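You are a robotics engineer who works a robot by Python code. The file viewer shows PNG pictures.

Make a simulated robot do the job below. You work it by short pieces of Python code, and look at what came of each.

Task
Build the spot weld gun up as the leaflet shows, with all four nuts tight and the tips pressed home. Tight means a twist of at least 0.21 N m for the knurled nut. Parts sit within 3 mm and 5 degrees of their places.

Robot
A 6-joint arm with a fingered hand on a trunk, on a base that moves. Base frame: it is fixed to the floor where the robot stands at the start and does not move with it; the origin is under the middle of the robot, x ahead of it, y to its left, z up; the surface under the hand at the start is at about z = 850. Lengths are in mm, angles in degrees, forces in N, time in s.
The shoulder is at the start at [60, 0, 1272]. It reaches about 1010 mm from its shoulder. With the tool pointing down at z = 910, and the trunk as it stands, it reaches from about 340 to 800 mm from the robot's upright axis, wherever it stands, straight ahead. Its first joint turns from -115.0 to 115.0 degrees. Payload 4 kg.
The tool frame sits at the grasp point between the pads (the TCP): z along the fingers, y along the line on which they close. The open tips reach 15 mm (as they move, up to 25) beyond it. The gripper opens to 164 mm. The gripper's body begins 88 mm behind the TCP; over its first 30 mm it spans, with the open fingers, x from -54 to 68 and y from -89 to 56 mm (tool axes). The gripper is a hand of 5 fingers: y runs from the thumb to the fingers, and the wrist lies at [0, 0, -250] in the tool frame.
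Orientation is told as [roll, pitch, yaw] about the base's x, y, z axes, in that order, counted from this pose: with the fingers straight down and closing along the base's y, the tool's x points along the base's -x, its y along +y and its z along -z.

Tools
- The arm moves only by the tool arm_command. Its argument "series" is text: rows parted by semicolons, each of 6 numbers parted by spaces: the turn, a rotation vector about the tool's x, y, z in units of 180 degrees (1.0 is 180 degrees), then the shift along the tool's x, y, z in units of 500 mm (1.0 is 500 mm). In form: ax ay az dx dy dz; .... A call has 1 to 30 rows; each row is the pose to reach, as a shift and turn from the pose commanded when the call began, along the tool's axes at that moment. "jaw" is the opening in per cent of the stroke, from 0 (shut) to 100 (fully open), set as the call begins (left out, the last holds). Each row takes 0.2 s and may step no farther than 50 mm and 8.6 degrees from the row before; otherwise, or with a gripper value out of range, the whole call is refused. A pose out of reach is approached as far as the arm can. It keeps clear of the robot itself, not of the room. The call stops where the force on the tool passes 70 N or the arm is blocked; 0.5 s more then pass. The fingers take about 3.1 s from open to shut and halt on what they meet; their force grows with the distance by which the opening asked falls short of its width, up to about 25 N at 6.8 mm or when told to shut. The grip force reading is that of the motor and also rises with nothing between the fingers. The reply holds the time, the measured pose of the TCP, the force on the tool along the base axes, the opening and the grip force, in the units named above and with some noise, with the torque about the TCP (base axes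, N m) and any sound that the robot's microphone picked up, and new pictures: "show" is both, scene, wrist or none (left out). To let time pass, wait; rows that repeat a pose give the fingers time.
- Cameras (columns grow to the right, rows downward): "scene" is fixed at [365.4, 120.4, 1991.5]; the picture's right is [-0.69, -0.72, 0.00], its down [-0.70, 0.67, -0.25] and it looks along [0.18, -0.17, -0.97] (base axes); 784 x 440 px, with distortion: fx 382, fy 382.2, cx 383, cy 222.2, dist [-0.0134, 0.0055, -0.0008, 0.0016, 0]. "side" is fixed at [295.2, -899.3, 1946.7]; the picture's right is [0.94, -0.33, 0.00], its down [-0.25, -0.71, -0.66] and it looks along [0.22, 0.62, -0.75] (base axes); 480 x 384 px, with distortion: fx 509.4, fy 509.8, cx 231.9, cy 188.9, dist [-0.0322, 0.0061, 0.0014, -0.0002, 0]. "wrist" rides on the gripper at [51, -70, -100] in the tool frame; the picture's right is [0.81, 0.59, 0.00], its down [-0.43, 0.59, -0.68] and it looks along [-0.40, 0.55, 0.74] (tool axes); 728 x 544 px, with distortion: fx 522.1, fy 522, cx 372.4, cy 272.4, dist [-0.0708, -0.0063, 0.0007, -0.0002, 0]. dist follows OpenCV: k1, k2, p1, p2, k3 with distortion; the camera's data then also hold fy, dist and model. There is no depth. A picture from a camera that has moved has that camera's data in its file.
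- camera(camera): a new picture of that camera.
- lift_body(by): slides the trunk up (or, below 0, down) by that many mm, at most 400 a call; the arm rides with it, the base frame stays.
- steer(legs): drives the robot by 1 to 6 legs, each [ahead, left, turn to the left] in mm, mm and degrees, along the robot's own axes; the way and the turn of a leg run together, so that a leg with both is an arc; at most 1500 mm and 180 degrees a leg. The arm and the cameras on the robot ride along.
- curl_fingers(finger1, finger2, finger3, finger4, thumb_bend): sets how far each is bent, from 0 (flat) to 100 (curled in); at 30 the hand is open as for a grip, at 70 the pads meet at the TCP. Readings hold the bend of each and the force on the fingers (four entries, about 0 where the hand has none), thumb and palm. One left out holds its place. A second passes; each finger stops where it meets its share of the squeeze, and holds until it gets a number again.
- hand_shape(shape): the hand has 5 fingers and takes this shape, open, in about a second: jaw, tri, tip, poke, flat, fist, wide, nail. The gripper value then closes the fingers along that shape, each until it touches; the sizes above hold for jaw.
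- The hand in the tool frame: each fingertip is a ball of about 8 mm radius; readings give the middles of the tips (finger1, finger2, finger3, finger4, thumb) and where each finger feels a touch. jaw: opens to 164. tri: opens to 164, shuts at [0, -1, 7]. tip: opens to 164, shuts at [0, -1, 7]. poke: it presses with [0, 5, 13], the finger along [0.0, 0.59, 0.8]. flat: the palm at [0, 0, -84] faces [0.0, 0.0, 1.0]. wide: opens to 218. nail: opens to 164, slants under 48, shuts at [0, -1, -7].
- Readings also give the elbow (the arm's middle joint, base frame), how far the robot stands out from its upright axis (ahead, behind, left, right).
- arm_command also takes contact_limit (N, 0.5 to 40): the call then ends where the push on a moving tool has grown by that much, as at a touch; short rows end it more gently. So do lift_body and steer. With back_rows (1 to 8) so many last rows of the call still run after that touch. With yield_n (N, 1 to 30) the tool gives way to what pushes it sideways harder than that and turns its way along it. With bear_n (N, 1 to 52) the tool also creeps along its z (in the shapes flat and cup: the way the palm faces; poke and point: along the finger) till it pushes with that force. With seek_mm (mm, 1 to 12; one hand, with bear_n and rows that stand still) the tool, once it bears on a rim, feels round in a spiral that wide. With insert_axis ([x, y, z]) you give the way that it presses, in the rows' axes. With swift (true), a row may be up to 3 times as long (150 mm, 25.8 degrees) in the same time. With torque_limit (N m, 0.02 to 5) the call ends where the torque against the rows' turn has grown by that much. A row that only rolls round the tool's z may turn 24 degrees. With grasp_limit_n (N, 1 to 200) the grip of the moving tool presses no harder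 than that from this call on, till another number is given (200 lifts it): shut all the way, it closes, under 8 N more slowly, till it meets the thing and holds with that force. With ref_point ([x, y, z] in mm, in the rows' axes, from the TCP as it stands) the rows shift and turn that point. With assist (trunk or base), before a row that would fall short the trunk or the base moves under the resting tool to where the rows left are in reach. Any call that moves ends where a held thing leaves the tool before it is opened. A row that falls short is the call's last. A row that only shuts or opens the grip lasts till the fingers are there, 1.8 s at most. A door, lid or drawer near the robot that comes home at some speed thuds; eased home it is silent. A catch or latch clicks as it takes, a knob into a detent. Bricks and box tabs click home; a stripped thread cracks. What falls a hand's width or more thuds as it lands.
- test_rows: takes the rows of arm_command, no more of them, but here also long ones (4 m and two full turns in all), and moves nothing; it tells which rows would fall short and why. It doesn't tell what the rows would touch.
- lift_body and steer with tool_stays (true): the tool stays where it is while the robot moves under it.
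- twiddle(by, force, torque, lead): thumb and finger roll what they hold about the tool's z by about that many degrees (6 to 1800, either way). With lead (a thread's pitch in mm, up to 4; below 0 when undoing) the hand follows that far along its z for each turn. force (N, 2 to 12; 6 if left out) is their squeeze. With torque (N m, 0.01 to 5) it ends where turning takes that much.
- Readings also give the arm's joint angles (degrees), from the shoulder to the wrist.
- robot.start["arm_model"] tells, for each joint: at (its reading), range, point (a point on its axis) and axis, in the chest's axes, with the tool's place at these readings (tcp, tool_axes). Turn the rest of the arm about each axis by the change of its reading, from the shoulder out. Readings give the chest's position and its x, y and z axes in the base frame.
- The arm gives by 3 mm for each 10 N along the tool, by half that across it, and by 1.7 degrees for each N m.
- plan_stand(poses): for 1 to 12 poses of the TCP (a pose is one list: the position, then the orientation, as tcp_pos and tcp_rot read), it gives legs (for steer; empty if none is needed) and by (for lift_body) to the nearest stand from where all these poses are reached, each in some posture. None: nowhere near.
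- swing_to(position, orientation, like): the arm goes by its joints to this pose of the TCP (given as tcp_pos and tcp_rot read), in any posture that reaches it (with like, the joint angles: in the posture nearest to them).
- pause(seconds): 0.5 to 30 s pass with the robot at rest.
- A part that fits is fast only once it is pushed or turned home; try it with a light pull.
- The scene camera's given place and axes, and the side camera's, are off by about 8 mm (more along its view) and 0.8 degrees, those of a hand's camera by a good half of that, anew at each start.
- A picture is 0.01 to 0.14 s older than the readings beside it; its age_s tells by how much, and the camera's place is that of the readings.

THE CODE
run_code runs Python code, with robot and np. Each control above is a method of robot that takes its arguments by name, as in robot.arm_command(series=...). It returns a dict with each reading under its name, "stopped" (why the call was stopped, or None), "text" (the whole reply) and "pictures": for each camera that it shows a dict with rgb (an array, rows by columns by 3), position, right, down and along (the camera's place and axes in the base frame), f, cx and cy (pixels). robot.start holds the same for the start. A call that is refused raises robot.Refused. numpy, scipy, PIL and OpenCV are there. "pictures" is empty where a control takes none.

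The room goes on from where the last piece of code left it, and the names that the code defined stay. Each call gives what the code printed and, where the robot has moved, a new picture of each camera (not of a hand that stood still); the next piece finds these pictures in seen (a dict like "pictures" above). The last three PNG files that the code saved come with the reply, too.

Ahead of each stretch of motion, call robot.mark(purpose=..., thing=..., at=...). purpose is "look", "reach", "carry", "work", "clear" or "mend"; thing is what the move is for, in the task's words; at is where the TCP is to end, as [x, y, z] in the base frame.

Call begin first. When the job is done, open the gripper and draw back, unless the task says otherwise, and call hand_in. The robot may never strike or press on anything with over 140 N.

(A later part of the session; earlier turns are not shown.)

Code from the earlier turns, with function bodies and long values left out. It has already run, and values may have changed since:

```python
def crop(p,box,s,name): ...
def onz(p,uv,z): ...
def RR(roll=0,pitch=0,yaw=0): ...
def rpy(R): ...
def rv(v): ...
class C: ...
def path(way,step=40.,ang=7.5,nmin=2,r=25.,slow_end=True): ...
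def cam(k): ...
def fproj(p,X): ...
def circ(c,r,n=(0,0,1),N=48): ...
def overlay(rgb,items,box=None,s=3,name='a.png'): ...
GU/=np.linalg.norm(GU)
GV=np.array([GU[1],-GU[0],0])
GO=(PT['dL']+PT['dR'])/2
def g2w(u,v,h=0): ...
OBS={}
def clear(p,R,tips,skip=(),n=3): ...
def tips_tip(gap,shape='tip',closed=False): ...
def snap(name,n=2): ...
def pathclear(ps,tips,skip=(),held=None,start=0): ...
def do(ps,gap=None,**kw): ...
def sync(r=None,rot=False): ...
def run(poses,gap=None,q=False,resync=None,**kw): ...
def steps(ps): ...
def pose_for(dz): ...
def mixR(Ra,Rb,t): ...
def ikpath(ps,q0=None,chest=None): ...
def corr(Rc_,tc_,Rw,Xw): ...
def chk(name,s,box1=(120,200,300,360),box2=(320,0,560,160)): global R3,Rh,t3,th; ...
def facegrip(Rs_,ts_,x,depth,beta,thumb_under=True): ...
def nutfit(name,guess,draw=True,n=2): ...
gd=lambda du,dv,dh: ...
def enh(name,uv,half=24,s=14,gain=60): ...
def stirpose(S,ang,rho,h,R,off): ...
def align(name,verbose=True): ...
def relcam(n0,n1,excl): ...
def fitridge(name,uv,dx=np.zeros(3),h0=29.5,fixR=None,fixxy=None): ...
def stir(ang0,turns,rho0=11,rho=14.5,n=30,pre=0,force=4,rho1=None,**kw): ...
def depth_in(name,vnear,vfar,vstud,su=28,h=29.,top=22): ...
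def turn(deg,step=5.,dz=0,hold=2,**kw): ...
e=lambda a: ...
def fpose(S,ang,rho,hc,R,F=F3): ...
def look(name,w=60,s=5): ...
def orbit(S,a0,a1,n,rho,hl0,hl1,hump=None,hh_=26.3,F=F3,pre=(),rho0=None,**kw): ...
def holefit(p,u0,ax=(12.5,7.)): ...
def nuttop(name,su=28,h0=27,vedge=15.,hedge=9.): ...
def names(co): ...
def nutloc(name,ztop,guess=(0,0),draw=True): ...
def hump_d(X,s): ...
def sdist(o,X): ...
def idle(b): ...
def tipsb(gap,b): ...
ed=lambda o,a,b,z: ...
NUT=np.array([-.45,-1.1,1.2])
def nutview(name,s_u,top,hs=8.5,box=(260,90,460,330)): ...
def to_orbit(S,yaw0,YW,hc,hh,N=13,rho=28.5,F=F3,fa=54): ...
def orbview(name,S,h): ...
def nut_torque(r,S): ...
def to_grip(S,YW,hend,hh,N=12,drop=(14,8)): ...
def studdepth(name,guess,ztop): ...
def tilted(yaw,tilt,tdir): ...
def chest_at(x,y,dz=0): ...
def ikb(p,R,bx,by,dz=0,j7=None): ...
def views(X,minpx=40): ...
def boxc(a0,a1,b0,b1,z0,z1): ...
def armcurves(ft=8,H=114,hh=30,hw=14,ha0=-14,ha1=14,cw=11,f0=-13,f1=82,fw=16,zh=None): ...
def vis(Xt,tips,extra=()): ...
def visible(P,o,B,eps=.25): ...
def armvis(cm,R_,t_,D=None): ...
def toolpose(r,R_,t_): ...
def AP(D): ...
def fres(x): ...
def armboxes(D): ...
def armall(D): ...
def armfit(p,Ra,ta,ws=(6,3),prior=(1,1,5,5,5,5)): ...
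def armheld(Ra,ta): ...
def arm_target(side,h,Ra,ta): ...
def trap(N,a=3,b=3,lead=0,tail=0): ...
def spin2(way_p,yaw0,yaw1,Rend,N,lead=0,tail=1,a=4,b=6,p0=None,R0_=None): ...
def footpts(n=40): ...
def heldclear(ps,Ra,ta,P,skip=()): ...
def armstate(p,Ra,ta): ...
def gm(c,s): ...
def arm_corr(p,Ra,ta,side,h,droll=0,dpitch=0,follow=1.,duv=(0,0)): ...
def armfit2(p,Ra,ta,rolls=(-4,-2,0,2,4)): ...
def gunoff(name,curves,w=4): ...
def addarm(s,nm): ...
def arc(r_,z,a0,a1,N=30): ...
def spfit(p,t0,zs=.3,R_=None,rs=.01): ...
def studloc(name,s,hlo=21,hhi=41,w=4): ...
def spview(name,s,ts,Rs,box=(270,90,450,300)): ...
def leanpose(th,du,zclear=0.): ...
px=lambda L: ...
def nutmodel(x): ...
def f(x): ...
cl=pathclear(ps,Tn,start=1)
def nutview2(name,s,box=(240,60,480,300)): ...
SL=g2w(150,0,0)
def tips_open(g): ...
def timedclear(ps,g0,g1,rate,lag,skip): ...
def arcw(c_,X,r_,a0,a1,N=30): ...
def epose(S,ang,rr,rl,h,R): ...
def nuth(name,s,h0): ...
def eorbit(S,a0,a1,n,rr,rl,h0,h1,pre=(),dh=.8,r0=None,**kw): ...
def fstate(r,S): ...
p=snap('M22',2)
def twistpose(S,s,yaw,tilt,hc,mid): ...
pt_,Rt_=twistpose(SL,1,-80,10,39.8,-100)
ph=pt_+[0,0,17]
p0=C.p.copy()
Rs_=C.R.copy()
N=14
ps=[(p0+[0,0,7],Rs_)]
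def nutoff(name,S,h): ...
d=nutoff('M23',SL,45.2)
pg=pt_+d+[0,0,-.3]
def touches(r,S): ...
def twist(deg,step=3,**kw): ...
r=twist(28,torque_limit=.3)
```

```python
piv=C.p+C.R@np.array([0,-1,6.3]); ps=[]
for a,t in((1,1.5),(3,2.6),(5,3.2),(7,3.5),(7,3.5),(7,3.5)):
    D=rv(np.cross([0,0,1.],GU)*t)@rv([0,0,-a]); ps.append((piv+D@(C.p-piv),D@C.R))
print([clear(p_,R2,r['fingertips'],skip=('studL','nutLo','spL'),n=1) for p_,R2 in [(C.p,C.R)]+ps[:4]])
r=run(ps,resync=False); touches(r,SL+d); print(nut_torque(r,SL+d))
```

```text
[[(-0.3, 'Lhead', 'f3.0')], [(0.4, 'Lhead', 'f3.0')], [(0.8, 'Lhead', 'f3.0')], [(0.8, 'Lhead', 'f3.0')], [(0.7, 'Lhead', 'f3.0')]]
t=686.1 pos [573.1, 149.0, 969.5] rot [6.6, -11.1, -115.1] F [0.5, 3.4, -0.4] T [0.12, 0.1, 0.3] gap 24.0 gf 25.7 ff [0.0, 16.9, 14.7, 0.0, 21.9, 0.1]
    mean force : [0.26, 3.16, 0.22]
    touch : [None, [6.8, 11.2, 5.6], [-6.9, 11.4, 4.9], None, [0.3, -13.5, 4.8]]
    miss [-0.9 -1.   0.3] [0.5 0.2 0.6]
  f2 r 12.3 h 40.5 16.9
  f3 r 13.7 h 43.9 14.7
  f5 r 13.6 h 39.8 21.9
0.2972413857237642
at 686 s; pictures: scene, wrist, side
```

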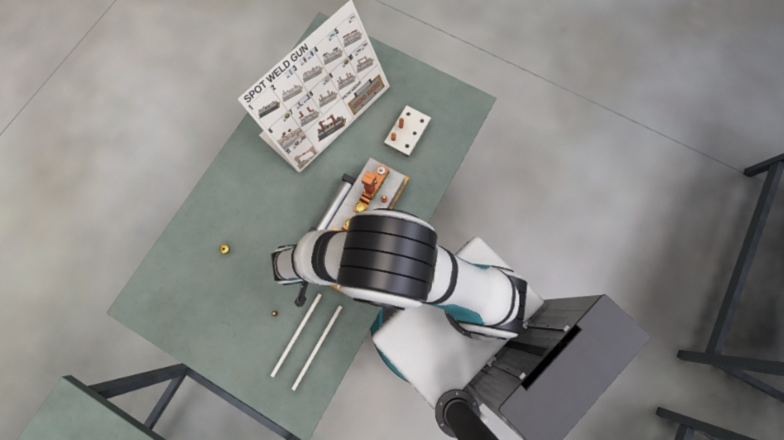

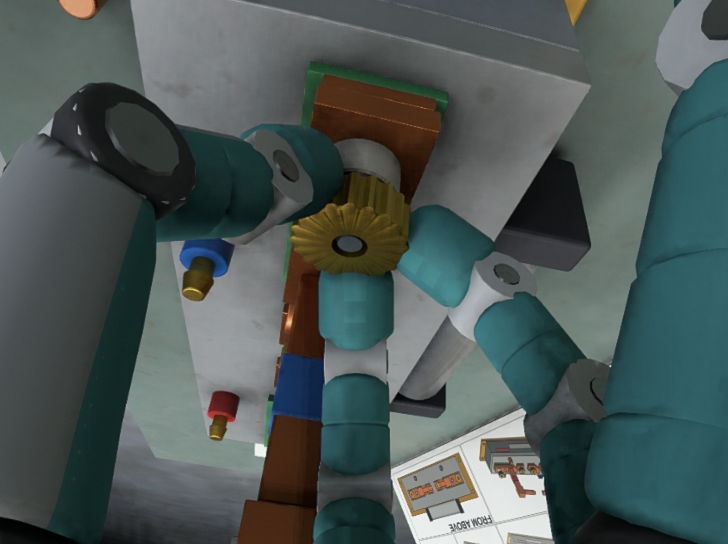

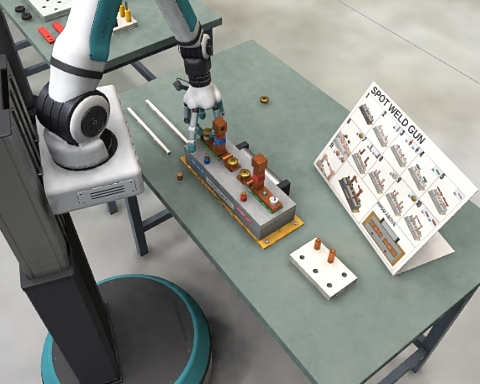

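```python
sync(rot=True); pc=C.p.copy(); Rc0=C.R.copy(); piv=pc+Rc0@np.array([0,-1,6.3])
def about(a,dz,du=0): D=rv([0,0,a]); return (piv+D@(pc-piv)+[0,0,dz]+GU*du,D@Rc0)
pre=[about(5,0),about(10,0),about(13,1),about(15,8,.5),about(17,20,3)]
Rg=RR(0,0,-5); pg=np.array([831.5,354,867]); ph=pg+[0,0,28]
y0=rpy(pre[-1][1])[2]
ps2=spin2([pc+[0,0,40]+GU*45,g2w(255,130,55),ph+[-10,-10,50],ph+[0,0,14],ph],y0,-5,Rg,17,a=1.3,b=5,lead=2,tail=2,p0=pre[-1][0],R0_=pre[-1][1])
ps=pre+ps2; cl=pathclear(ps,tips_tip(34),start=2,skip=('nutLo',)); print(steps(ps),cl,ikpath(ps)[-1].round()); assert cl[0][0]>1.5
robot.mark(purpose="clear",thing="knurled nut",at=list(pre[-1][0].round()))
r=run(pre,gap=35,resync=False)
p=snap('M24',2); crop(p,(230,40,490,280),3.5,'b.png')
robot.mark(purpose="reach",thing="knurled nut",at=list(pg.round()))
r=do(ps2,gap=39)
X=nutloc('M25',r['tcp_pos'][2]-865.5)
```

```text
(np.float64(27.1), np.float64(8.7)) [(0.8, 'Lhead', 'f3.0', 2), (4.8, 'Lcol', 'f3.0', 2), (17.3, 'n1', 'f5.2', 21), (18.4, 'studL', 'f3.2', 5)] [-33.  72.   0.  53.   0.  55. -52.   0.]
Traceback (most recent call last):
  File "code321", line 7, in <module>
    ps=pre+ps2; cl=pathclear(ps,tips_tip(34),start=2,skip=('nutLo',)); print(steps(ps),cl,ikpath(ps)[-1].round()); assert cl[0][0]>1.5
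                                                                                                                          ^^^^^^^^^^^^
AssertionError
at 686 s; pictures: none, as the robot has not moved
```

```python
pre=[about(6,0),about(13,0),about(18,1),about(21,8,1),about(23,20,4)]
y0=rpy(pre[-1][1])[2]
ps2=spin2([pc+[0,0,40]+GU*45,g2w(255,130,55),ph+[-10,-10,50],ph+[0,0,14],ph],y0,-5,Rg,17,a=1.3,b=5,lead=1,tail=2,p0=pre[-1][0],R0_=pre[-1][1])
ps=pre+ps2; cl=pathclear(ps,tips_tip(34),start=2,skip=('nutLo',)); print(steps(ps),cl); assert cl[0][0]>1.5 and steps(ps)[1]<8.5
robot.mark(purpose="clear",thing="knurled nut",at=list(pre[-1][0].round()))
r=run(pre,gap=35,resync=False)
p=snap('M24',2); crop(p,(230,40,490,280),3.5,'b.png')
robot.mark(purpose="reach",thing="knurled nut",at=list(pg.round()))
r=do(ps2,gap=39)
X=nutloc('M25',r['tcp_pos'][2]-865.5)
```

```text
(np.float64(27.1), np.float64(7.4)) [(-1.9, 'Lhead', 'f4.2', 8), (2.3, 'Lcol', 'f4.2', 8), (7.0, 'spL', 'f2.2', 2), (13.1, 'studL', 'f2.2', 4)]
Traceback (most recent call last):
  File "code322", line 4, in <module>
    ps=pre+ps2; cl=pathclear(ps,tips_tip(34),start=2,skip=('nutLo',)); print(steps(ps),cl); assert cl[0][0]>1.5 and steps(ps)[1]<8.5
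                                                                                                   ^^^^^^^^^^^^^^^^^^^^^^^^^^^^^^^^^
AssertionError
at 686 s; pictures: none, as the robot has not moved
```

```python
ps2=spin2([pc+[0,0,40]+GU*70,g2w(290,90,60),ph+[-20,-5,50],ph+[0,0,14],ph],y0,-5,Rg,18,a=1.3,b=5,lead=3,tail=1,p0=pre[-1][0],R0_=pre[-1][1])
ps=pre+ps2; cl=pathclear(ps,tips_tip(34),start=2,skip=('nutLo',)); print(steps(ps),cl); assert cl[0][0]>4 and steps(ps)[1]<8.5
robot.mark(purpose="clear",thing="knurled nut",at=list(pre[-1][0].round()))
r=run(pre,gap=35,resync=False)
p=snap('M24',2); crop(p,(230,40,490,280),3.5,'b.png')
robot.mark(purpose="reach",thing="knurled nut",at=list(pg.round()))
r=do(ps2,gap=39)
X=nutloc('M25',r['tcp_pos'][2]-865.5)
```

```text
(np.float64(26.9), np.float64(7.4)) [(3.3, 'Lhead', 'f3.0', 2), (7.0, 'spL', 'f2.2', 2), (13.1, 'studL', 'f2.2', 4), (17.3, 'n1', 'f5.2', 22)]
Traceback (most recent call last):
  File "code323", line 2, in <module>
    ps=pre+ps2; cl=pathclear(ps,tips_tip(34),start=2,skip=('nutLo',)); print(steps(ps),cl); assert cl[0][0]>4 and steps(ps)[1]<8.5
                                                                                                   ^^^^^^^^^^^^^^^^^^^^^^^^^^^^^^^
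AssertionError
at 686 s; pictures: none, as the robot has not moved
```

```python
robot.mark(purpose="clear",thing="knurled nut",at=list(pre[-1][0].round()))
r=run(pre,gap=35,resync=False)
p=snap('M24',2); crop(p,(230,40,490,280),3.5,'b.png')
robot.mark(purpose="reach",thing="knurled nut",at=list(pg.round()))
r=do(ps2,gap=39)
X=nutloc('M25',r['tcp_pos'][2]-865.5)
```

```text
t=687.6 pos [571.0, 154.4, 988.1] rot [6.6, -11.5, -92.8] F [-0.2, -0.2, -0.4] T [0.01, 0.01, -0.02] gap 33.6 gf 0.0 ff [0.1, 0.1, 0.0, 0.1, 0.1, 0.0]
    miss [-0.3  1.8 -1.5] [-0.4  0.  -0.7]
t=692.2 pos [833.9, 352.9, 892.3] rot [-0.5, -0.2, -5.7] F [-0.7, 0.3, -0.8] T [-0.01, 0.02, 0.01] gap 38.5 gf 0.0 ff [0.0, 0.0, 0.1, 0.0, 0.1, 0.0]
    miss [ 2.4 -1.1 -2.7] [-0.5 -0.2 -0.7]
hole [360.6 175.7] [15.6 13.4] tool [ 2.58 -1.05 26.8 ]
at 692 s; pictures: scene, wrist, side, b.png, a.png
```

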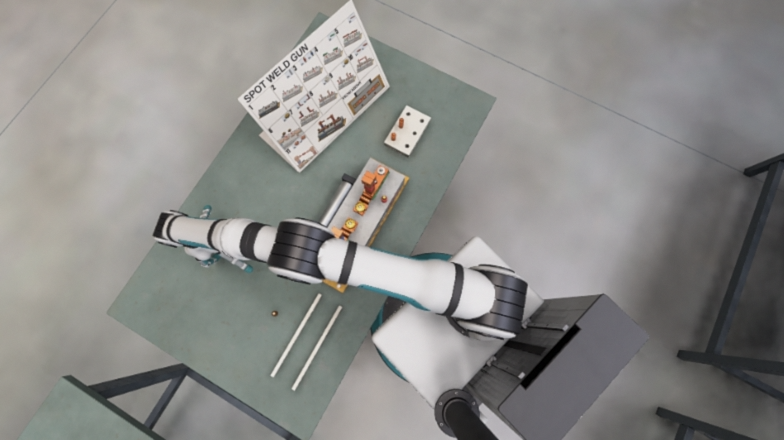

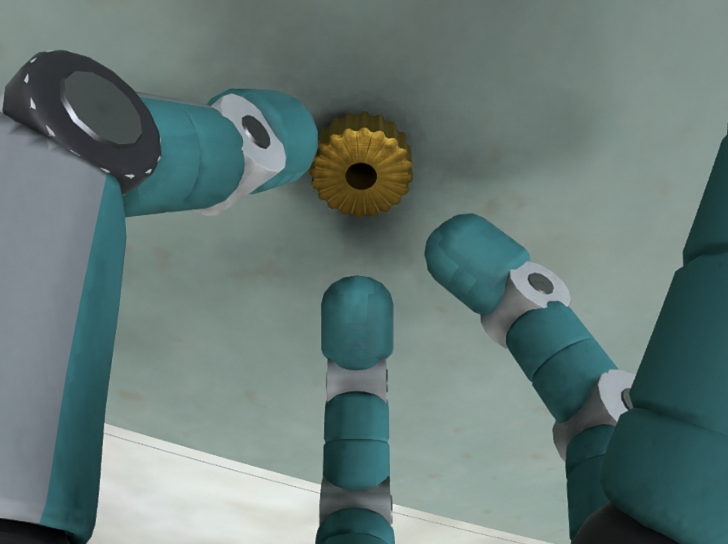

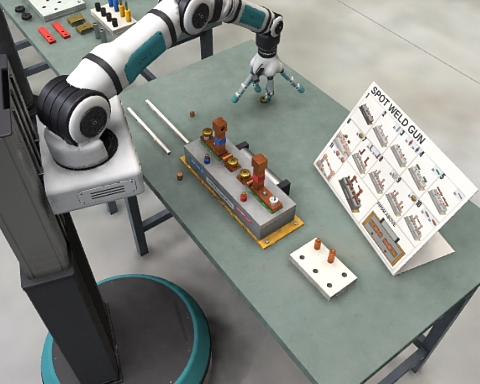

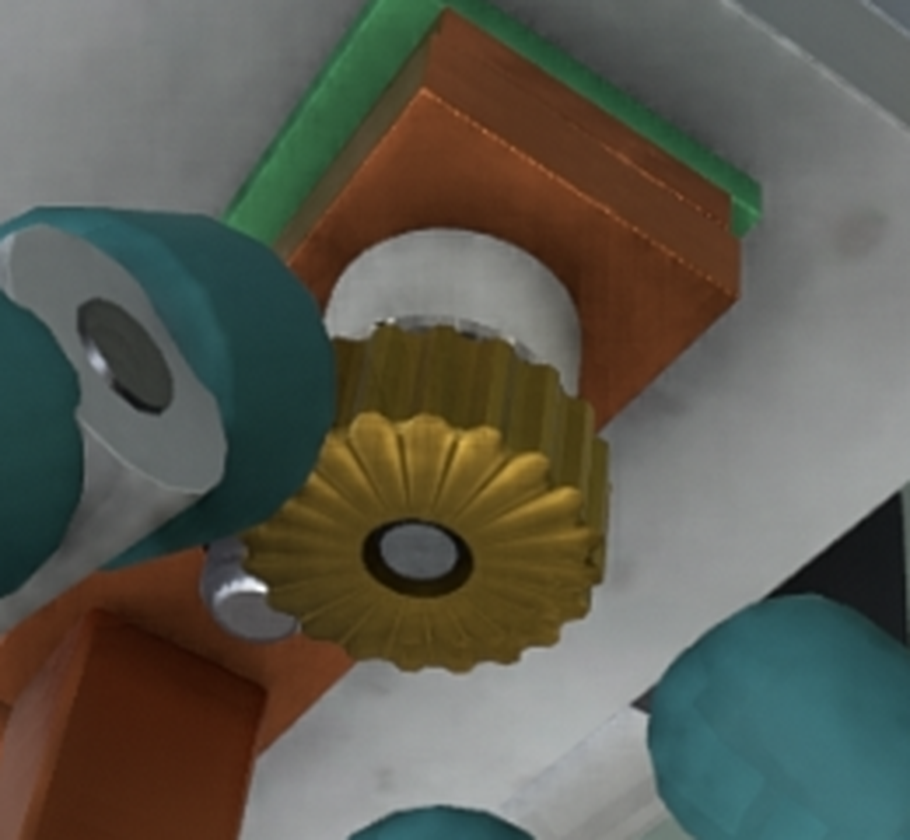

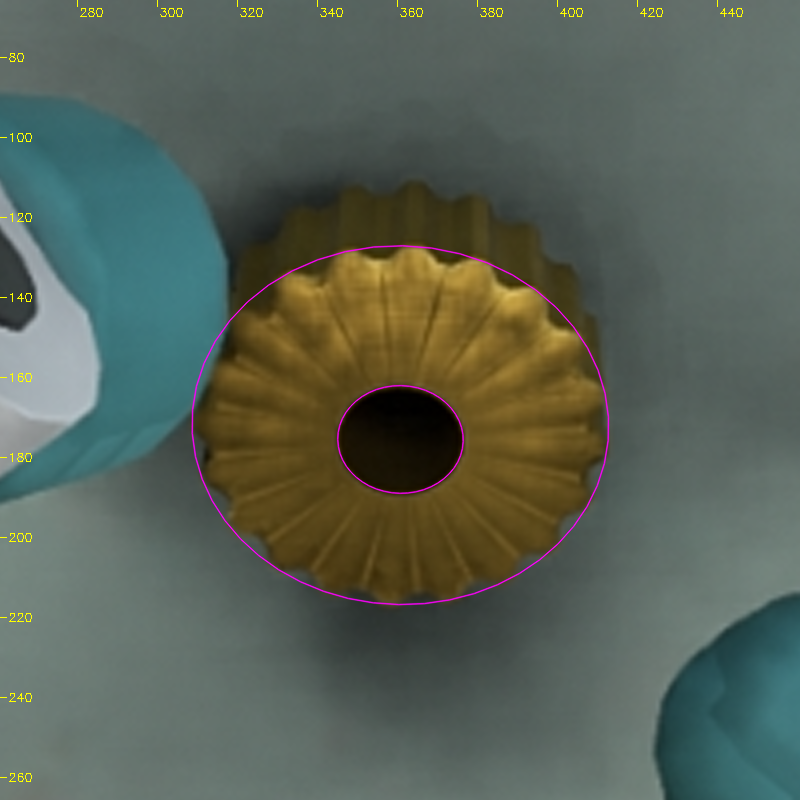

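```python
sync(rot=True); Rg=RR(0,0,rpy(C.R)[2]); pg=C.p+C.R@X-Rg@np.array([0,-.3,0]); pg[2]=867
r=do(path([(np.r_[pg[:2],pg[2]+16],Rg),(pg,Rg)],step=10,r=4),resync=False)
X=nutloc('M26',r['tcp_pos'][2]-865.2,(0,0),draw=False); assert np.hypot(X[0],X[1])<4
pc=C.p+C.R@np.array([X[0],X[1]+.3,0])*.8
r=run([(pc,C.R)]*3,gap=0,grasp_limit_n=8,resync=False)
X=nutloc('M27',r['tcp_pos'][2]-865.2,(0,0)); NUT[:]=X
OBS.pop('n1',None); Tn=tips_tip(23,closed=True)
Re=RR(0,0,17.2); pe=g2w(-150,0,66.5)-Re@np.array([X[0],X[1],0])
pre=[(C.p+[0,0,3],C.R),(C.p+[-1,-1,11],C.R)]
ps=pre+spin2([C.p+[-15,-40,80],g2w(60,150,75),g2w(-110,125,105),g2w(-172,45,112),g2w(-156,0,92),pe],rpy(C.R)[2],17.2,Re,21,a=2,b=5,tail=6,p0=pre[-1][0])
print(steps(ps),pathclear(ps,Tn,start=1))
```

```text
t=693.1 pos [832.3, 352.1, 868.1] rot [0.1, -0.1, -5.3] F [-0.2, 0.1, 0.8] T [0.01, 0.01, -0.02] gap 38.5 gf 0.1 ff [0.0, 0.0, 0.1, 0.1, 0.0, 0.0]
    miss [ 1.  -0.1  1.1] [ 0.1 -0.1  0.4]
hole [354.5 233.7] [18.  13.8] tool [ 0.76 -0.67  2.9 ]
t=695.0 pos [831.3, 352.1, 867.5] rot [0.1, -0.1, -5.3] F [0.2, -0.3, -0.5] T [0.0, -0.01, -0.02] gap 25.5 gf 8.2 ff [0.1, 3.8, 4.2, 0.0, 6.1, 0.0]
    mean force : [0.01, -0.23, 0.19]
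    touch : [None, [8.6, 11.4, 6.7], [-8.5, 10.4, 6.6], None, [2.6, -14.6, 6.2]]
    miss [0.6 0.2 0.5] [ 0.1 -0.1  0.4]
hole [354.5 237.5] [18.  13.8] tool [ 0.34 -0.11  2.3 ]
(np.float64(34.6), np.float64(1.8)) [(5.5, 'Rhead', 'f2.0', 22), (7.3, 'table', 'f1.2', 1), (10.3, 'Rcol', 'f2.1', 22), (46.9, 'studR', 'f1.2', 16)]
at 695 s; pictures: scene, wrist, side, a.png
```

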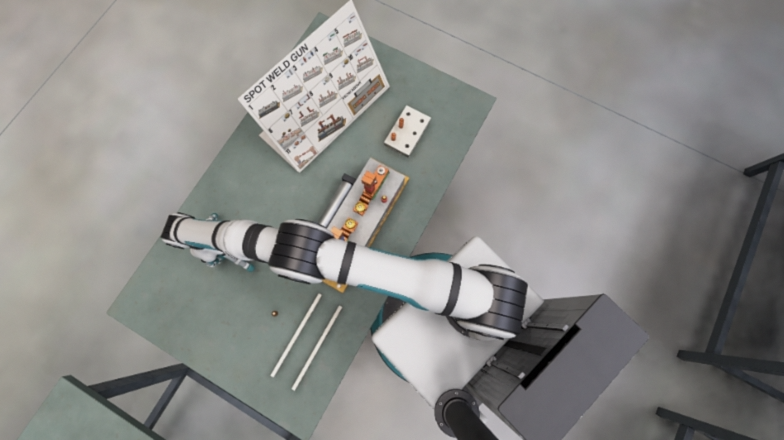

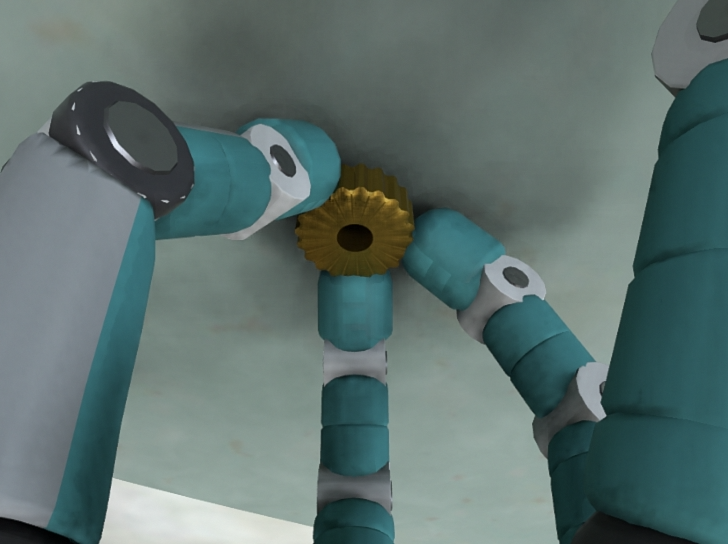

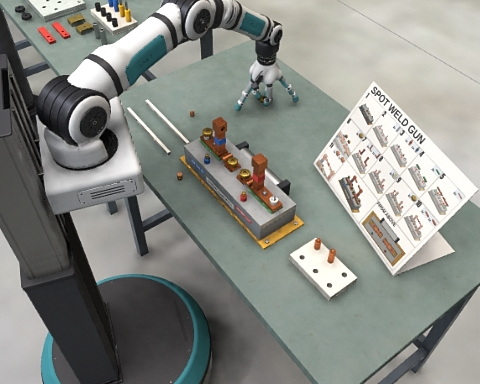

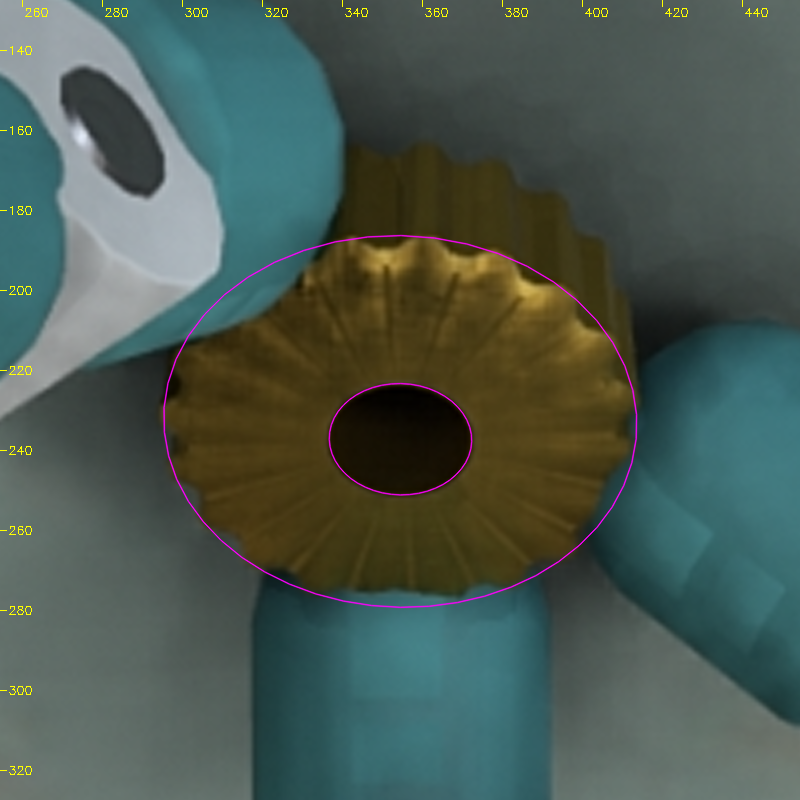

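```python
robot.mark(purpose="carry",thing="knurled nut",at=list(g2w(-150,0,53).round()))
r=do(ps)
W=nutview2('M28',-1)
```

```text
t=700.0 pos [663.3, -140.0, 990.2] rot [0.3, 0.0, 17.4] F [-0.3, 0.0, -0.9] T [0.0, 0.02, -0.02] gap 24.6 gf 8.5 ff [0.0, 3.8, 4.0, 0.1, 6.3, 0.0]
    touch : [None, [9.2, 11.9, 6.0], [-9.6, 8.9, 6.0], None, [1.2, -13.9, 6.6]]
    miss [ 0.6 -2.3  0.2] [0.3 0.1 0.2]
hole [352.1 235.1] [18.5 13.7] tool [ 0.32 -1.05  2.3 ]
nut top in gun [-153.26   -0.06   64.41]
at 700 s; pictures: scene, wrist, side, a.png
```

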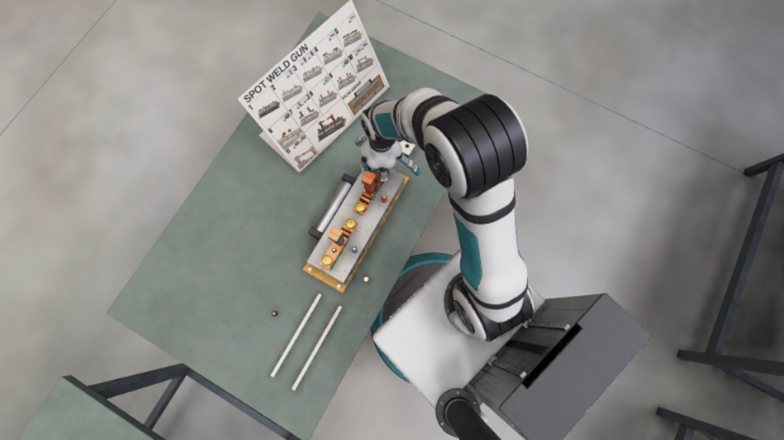

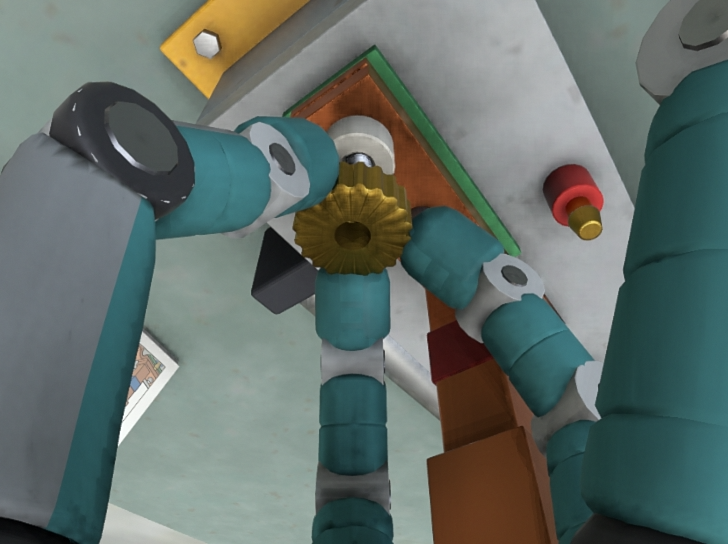

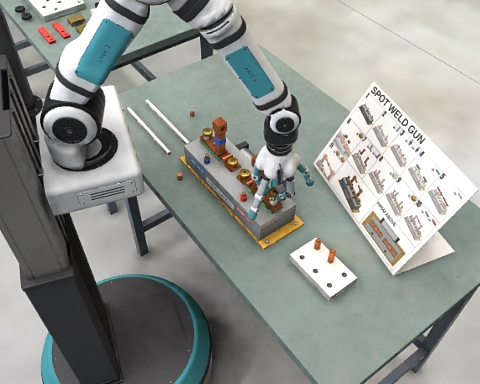

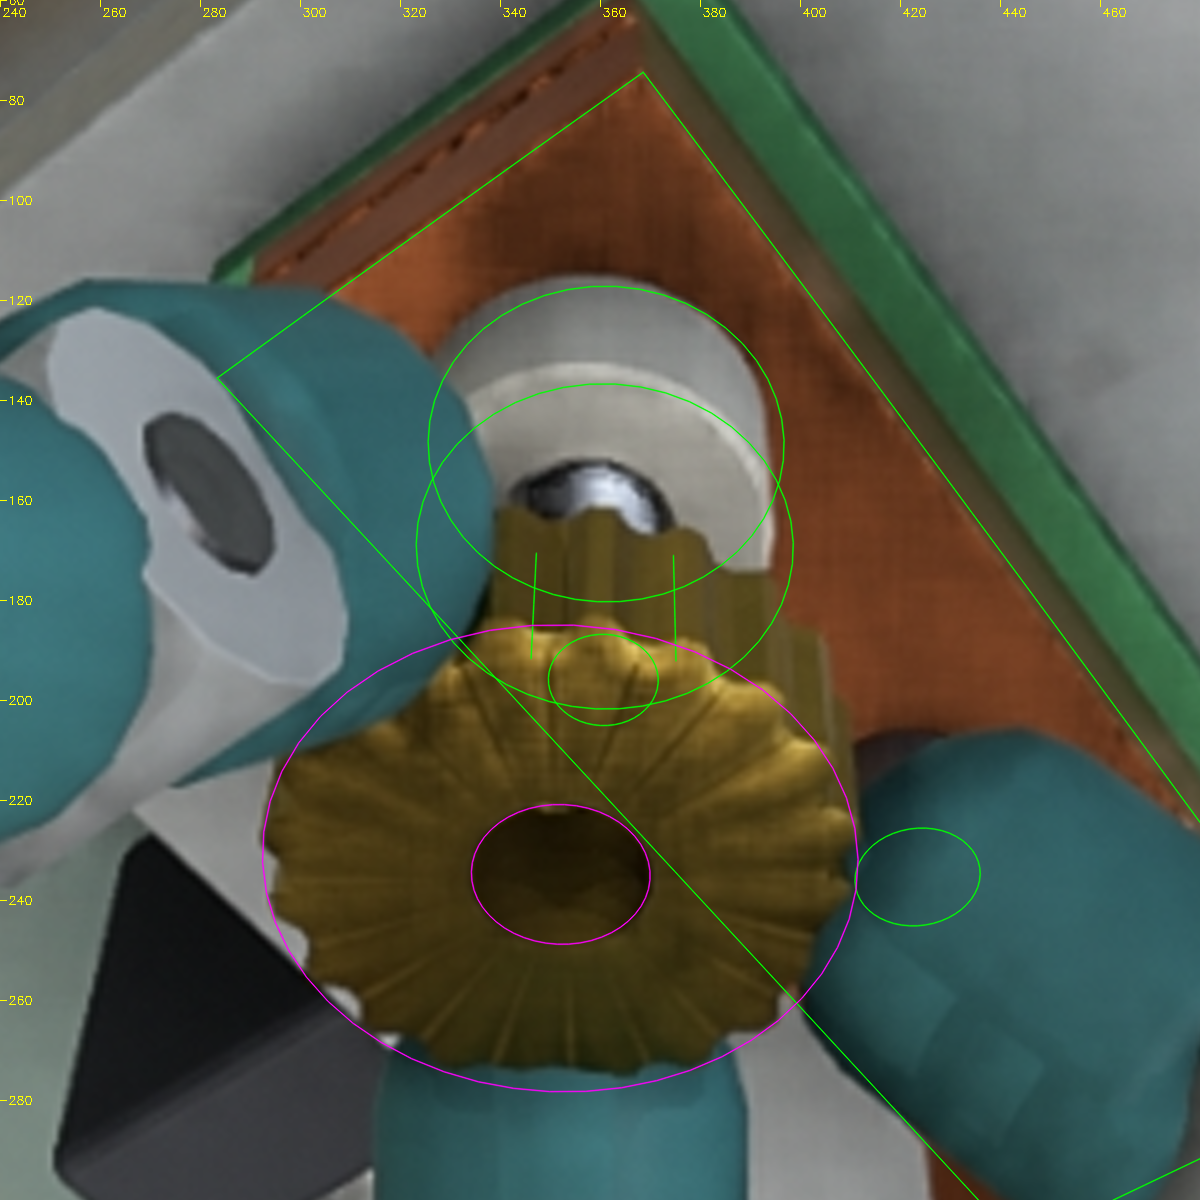

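```python
d=GU*2.2+GV*.3; pe=C.p+d
ps=[(C.p+d*.7-[0,0,.5],C.R)]+[(pe-[0,0,z],C.R) for z in(1.7,3.5,5.5,7.5,9.5,11.5,13.5,15,16.5)]
r=run(ps,resync=False,contact_limit=3.5)
W=nutview2('M29',-1); print(studdepth('M29',NUT[:2],2.3))
```

```text
t=702.8 pos [663.6, -137.8, 976.1] rot [0.2, 0.0, 17.4] F [0.8, -1.7, -1.6] T [-0.02, -0.02, 0.02] gap 23.7 gf 8.2 ff [0.0, 3.7, 3.5, 0.1, 7.5, 0.1]
   STOPPED: stopped in row 10: the force on the tool changed by as much as was asked; the commanded pose now lies on the row's line, as far along as the tool got
    touch : [None, [9.0, 9.7, 6.3], [-8.4, 9.6, 6.4], None, [0.7, -14.3, 5.9]]
    miss [ 1.2 -1.9  2.6] [0.2 0.1 0.2]
hole [353.9 232.9] [18.1 14.1] tool [ 1.1  -1.32  2.3 ]
nut top in gun [-151.53    0.1    50.31]
(5.76, array([353.9, 232.9]))
at 703 s; pictures: scene, wrist, side, a.png
```

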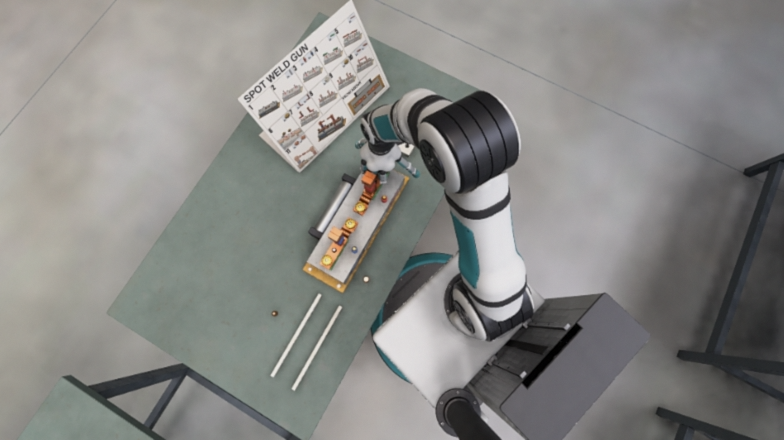

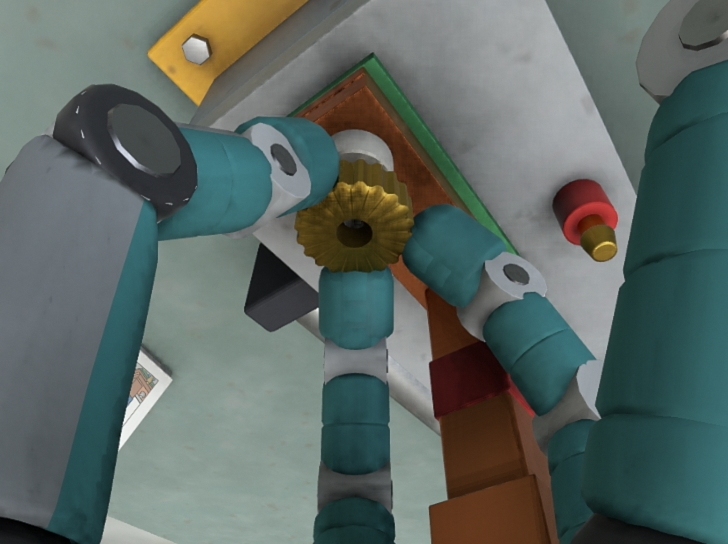

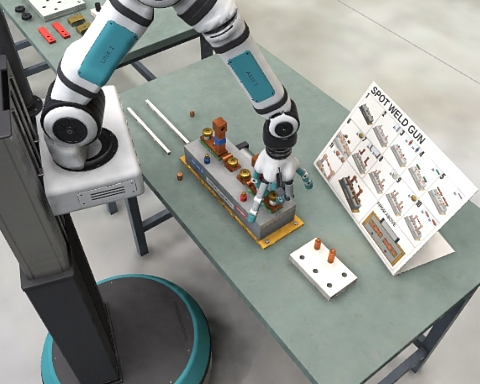

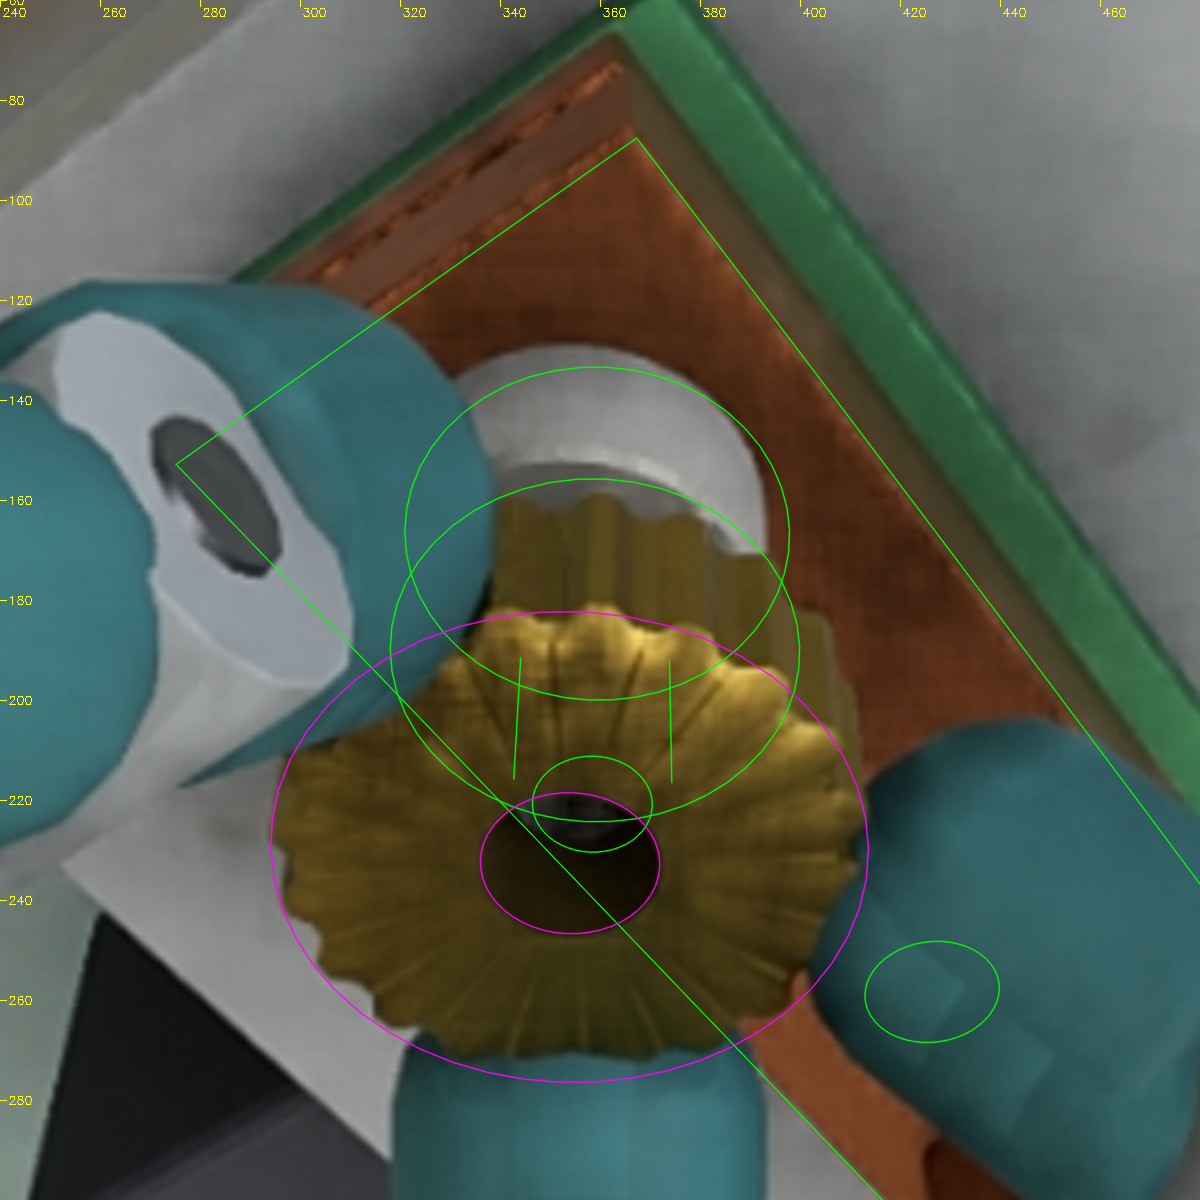

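```python
sync(rot=True); SRo=g2w(-150.6,.3,0); YW=17.2; R_=RR(0,0,YW); fa=YW+54
OBS['nutRo']=('c',SRo[:2],14.3,GO[2]+40,GO[2]+50.5)
pe=epose(SRo,fa,26,18,44,R_); p0=C.p.copy(); Rs_=C.R.copy()
ps=[(p0,Rs_)]*3+[(p0+(pe-p0)*s_,mixR(Rs_,R_,s_)) for s_ in trap(14,1.5,2)]
for rate,lag in((53,0),(45,.3),(80,0)): print(timedclear(ps,24,168,rate,lag,('studR','nutRo')))
print(min(clear(epose(SRo,a,21,21,39.5,R_),R_,tips_tip(168),skip=('studR','nutRo'),n=1) for a in range(0,360,30)))
robot.mark(purpose="work",thing="knurled nut",at=list(pe.round()))
r=do(ps,gap=164,resync=False)
p=snap('M30',2); h=nuth('M30',-1,50); fstate(r,SRo)
d=nutoff('M30',SRo,h)
```

```text
[(5.1, 'Rhead', 'f2.0', 0), (9.2, 'Rcol', 'f2.1', 0), (11.6, 'spR', 'f3.2', 16)]
[(5.0, 'Rhead', 'f2.0', 1), (8.2, 'spR', 'f3.2', 14), (9.0, 'Rcol', 'f2.0', 1)]
[(5.2, 'Rhead', 'f2.0', 0), (9.4, 'Rcol', 'f2.1', 0), (11.6, 'spR', 'f3.2', 16)]
[(4.7, 'spR', 'f3.2')]
t=710.1 pos [642.6, -199.8, 973.3] rot [-0.1, -0.2, 17.3] F [-0.2, 0.2, -0.2] T [0.02, 0.02, 0.02] gap 163.6 gf 0.1 ff [0.1, 0.1, 0.0, 0.0, 0.0, 0.0]
    miss [ 1.   1.1 -1.2] [-0.  -0.2  0.1]
M30 nut top h 50.54 offset [ 2.  -0.5  0. ]
finger angle 70 rho 25.8 h 42.3; nominal 70 27.4; torque 0.00
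nut offset [1.05 0.18 0.  ]
at 710 s; pictures: scene, wrist, side, a.png
```

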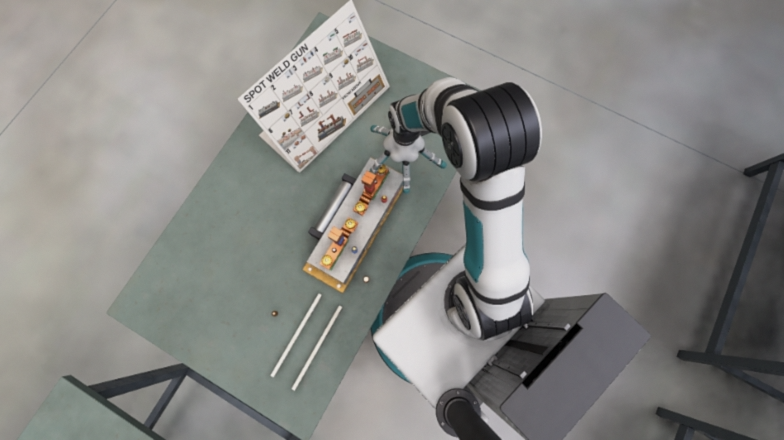

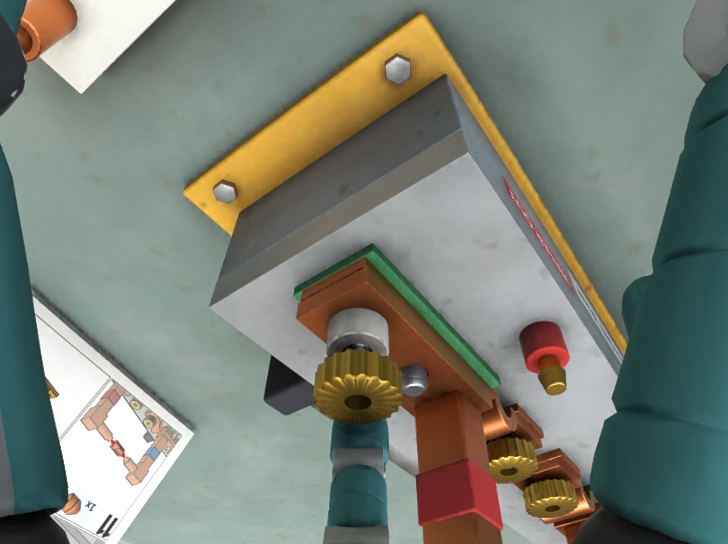

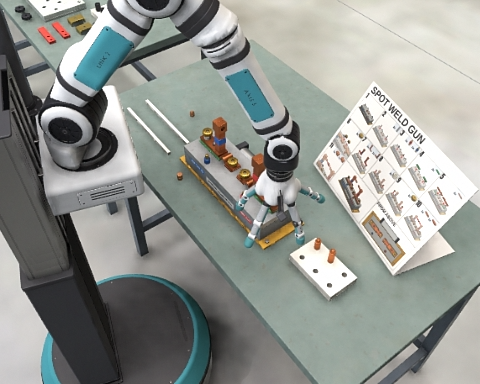

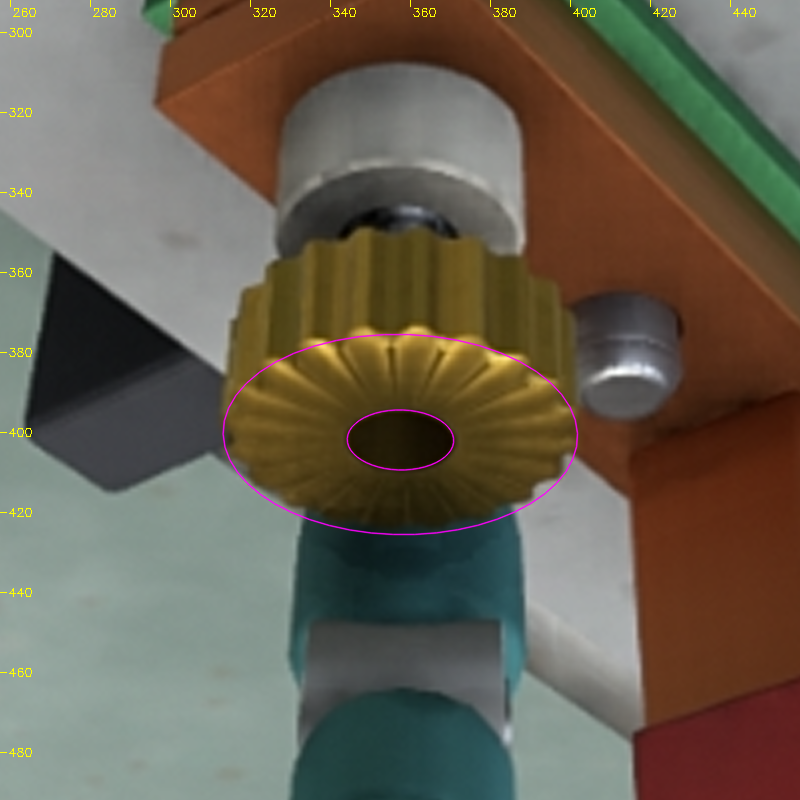

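```python
S=SRo+[0,-.9,0]
r=eorbit(S,fa,fa-720,30,15,18,45.2,44,r0=24,contact_limit=16)
p=snap('M31',2); h=nuth('M31',-1,49.3); fstate(r,SRo)
```

```text
t=719.1 pos [639.6, -208.6, 971.9] rot [0.0, -0.1, 17.6] F [-0.6, 3.6, 1.7] T [0.14, -0.08, 0.14] gap 163.9 gf 0.1 ff [0.0, 0.0, 3.7, 0.0, 0.1, 0.1]
    touch : [None, None, [-55.3, 69.5, 0.4], None, None]
    miss [ 1.5  3.6 -1.8] [ 0.  -0.1  0.4]
M31 nut top h 49.26 offset [ 1.8 -0.2  0. ]
finger angle 61 rho 21.8 h 44.0; nominal 71 18.1; torque 0.01
at 719 s; pictures: scene, wrist, side, a.png
```

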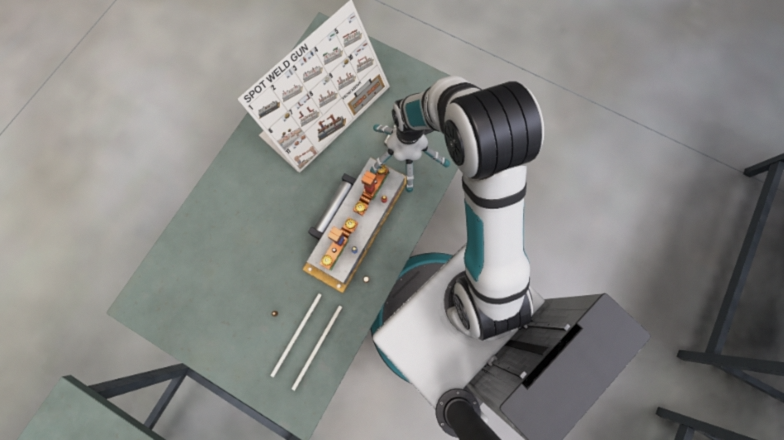

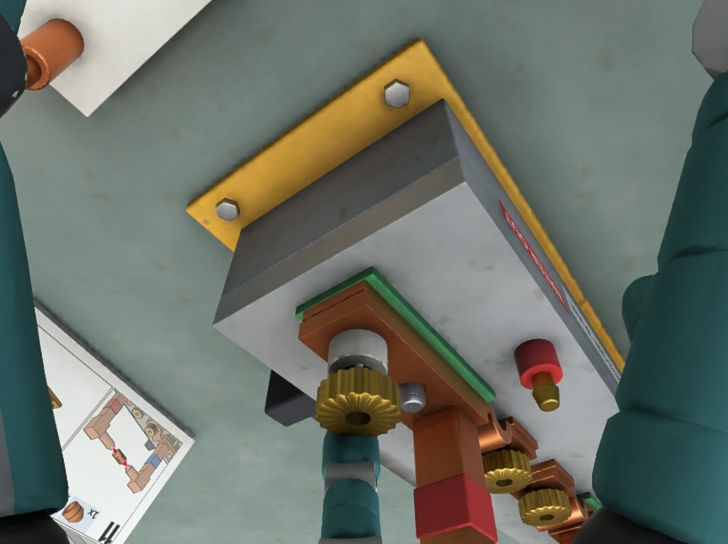

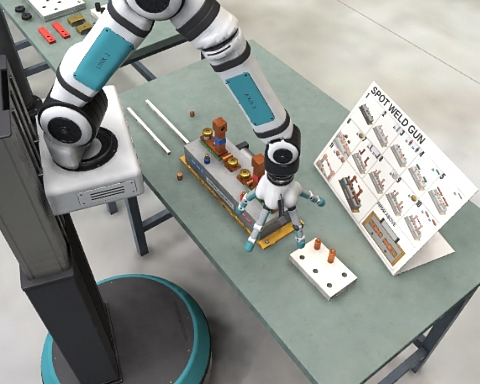

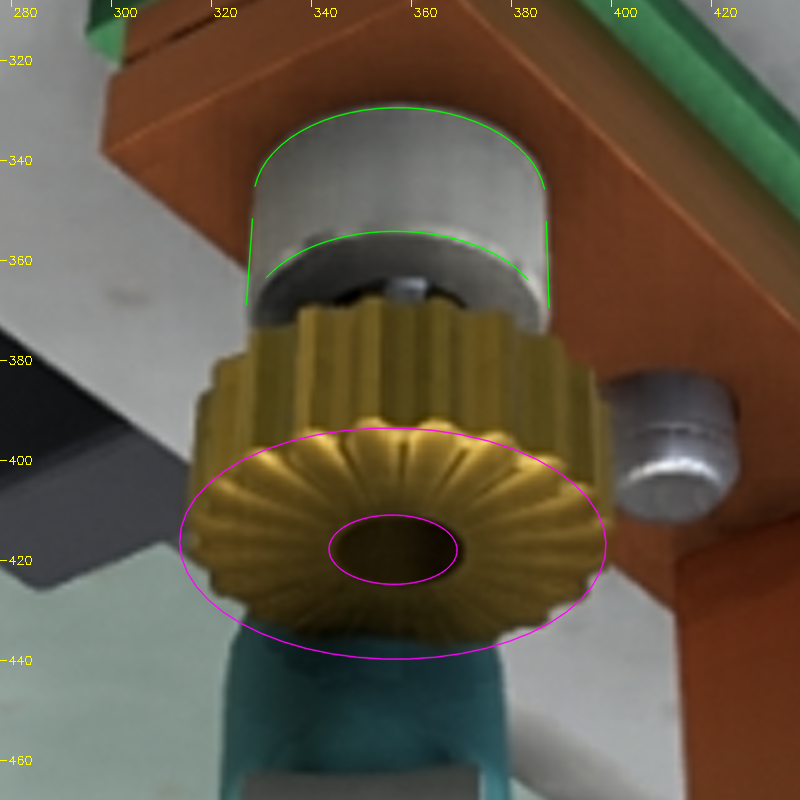

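```python
S=S+[-.1,-.7,0]
r=eorbit(S,fa,fa-720,30,14.6,17.8,44.2,43,contact_limit=16)
p=snap('M32',2); h=nuth('M32',-1,48); fstate(r,SRo)
if not r['stopped'] and np.linalg.norm(r['ft_force'])<8:
    r=eorbit(S,fa,fa-720,30,14.6,17.8,43,41.8,contact_limit=16)
    p=snap('M33',2); h=nuth('M33',-1,46.6); fstate(r,SRo)
```

```text
t=727.8 pos [638.8, -210.8, 969.7] rot [0.0, 0.0, 17.7] F [-0.7, 4.2, 1.5] T [0.06, -0.03, 0.17] gap 163.9 gf 0.0 ff [0.0, 0.0, 3.9, 0.0, 0.2, 0.0]
    touch : [None, None, [-55.1, 71.1, 0.0], None, None]
    miss [ 1.   2.5 -3. ] [0.  0.  0.5]
M32 nut top h 47.36 offset [ 0.5 -2.3  0. ]
finger angle 63 rho 19.8 h 42.5; nominal 72 15.7; torque 0.02
t=736.9 pos [638.9, -211.3, 969.2] rot [0.0, 0.0, 17.6] F [0.4, 2.4, 0.8] T [0.06, -0.01, 0.13] gap 163.9 gf 0.0 ff [0.0, 0.0, 3.2, 0.0, 0.1, 0.0]
    touch : [None, None, [-56.1, 70.0, 0.6], None, None]
    miss [ 1.1  2.  -2.3] [0.  0.  0.4]
M33 nut top h 46.02 offset [ 0.9 -2.9  0. ]
finger angle 61 rho 21.4 h 42.4; nominal 71 15.3; torque 0.10
at 737 s; pictures: scene, wrist, side, a.png
```

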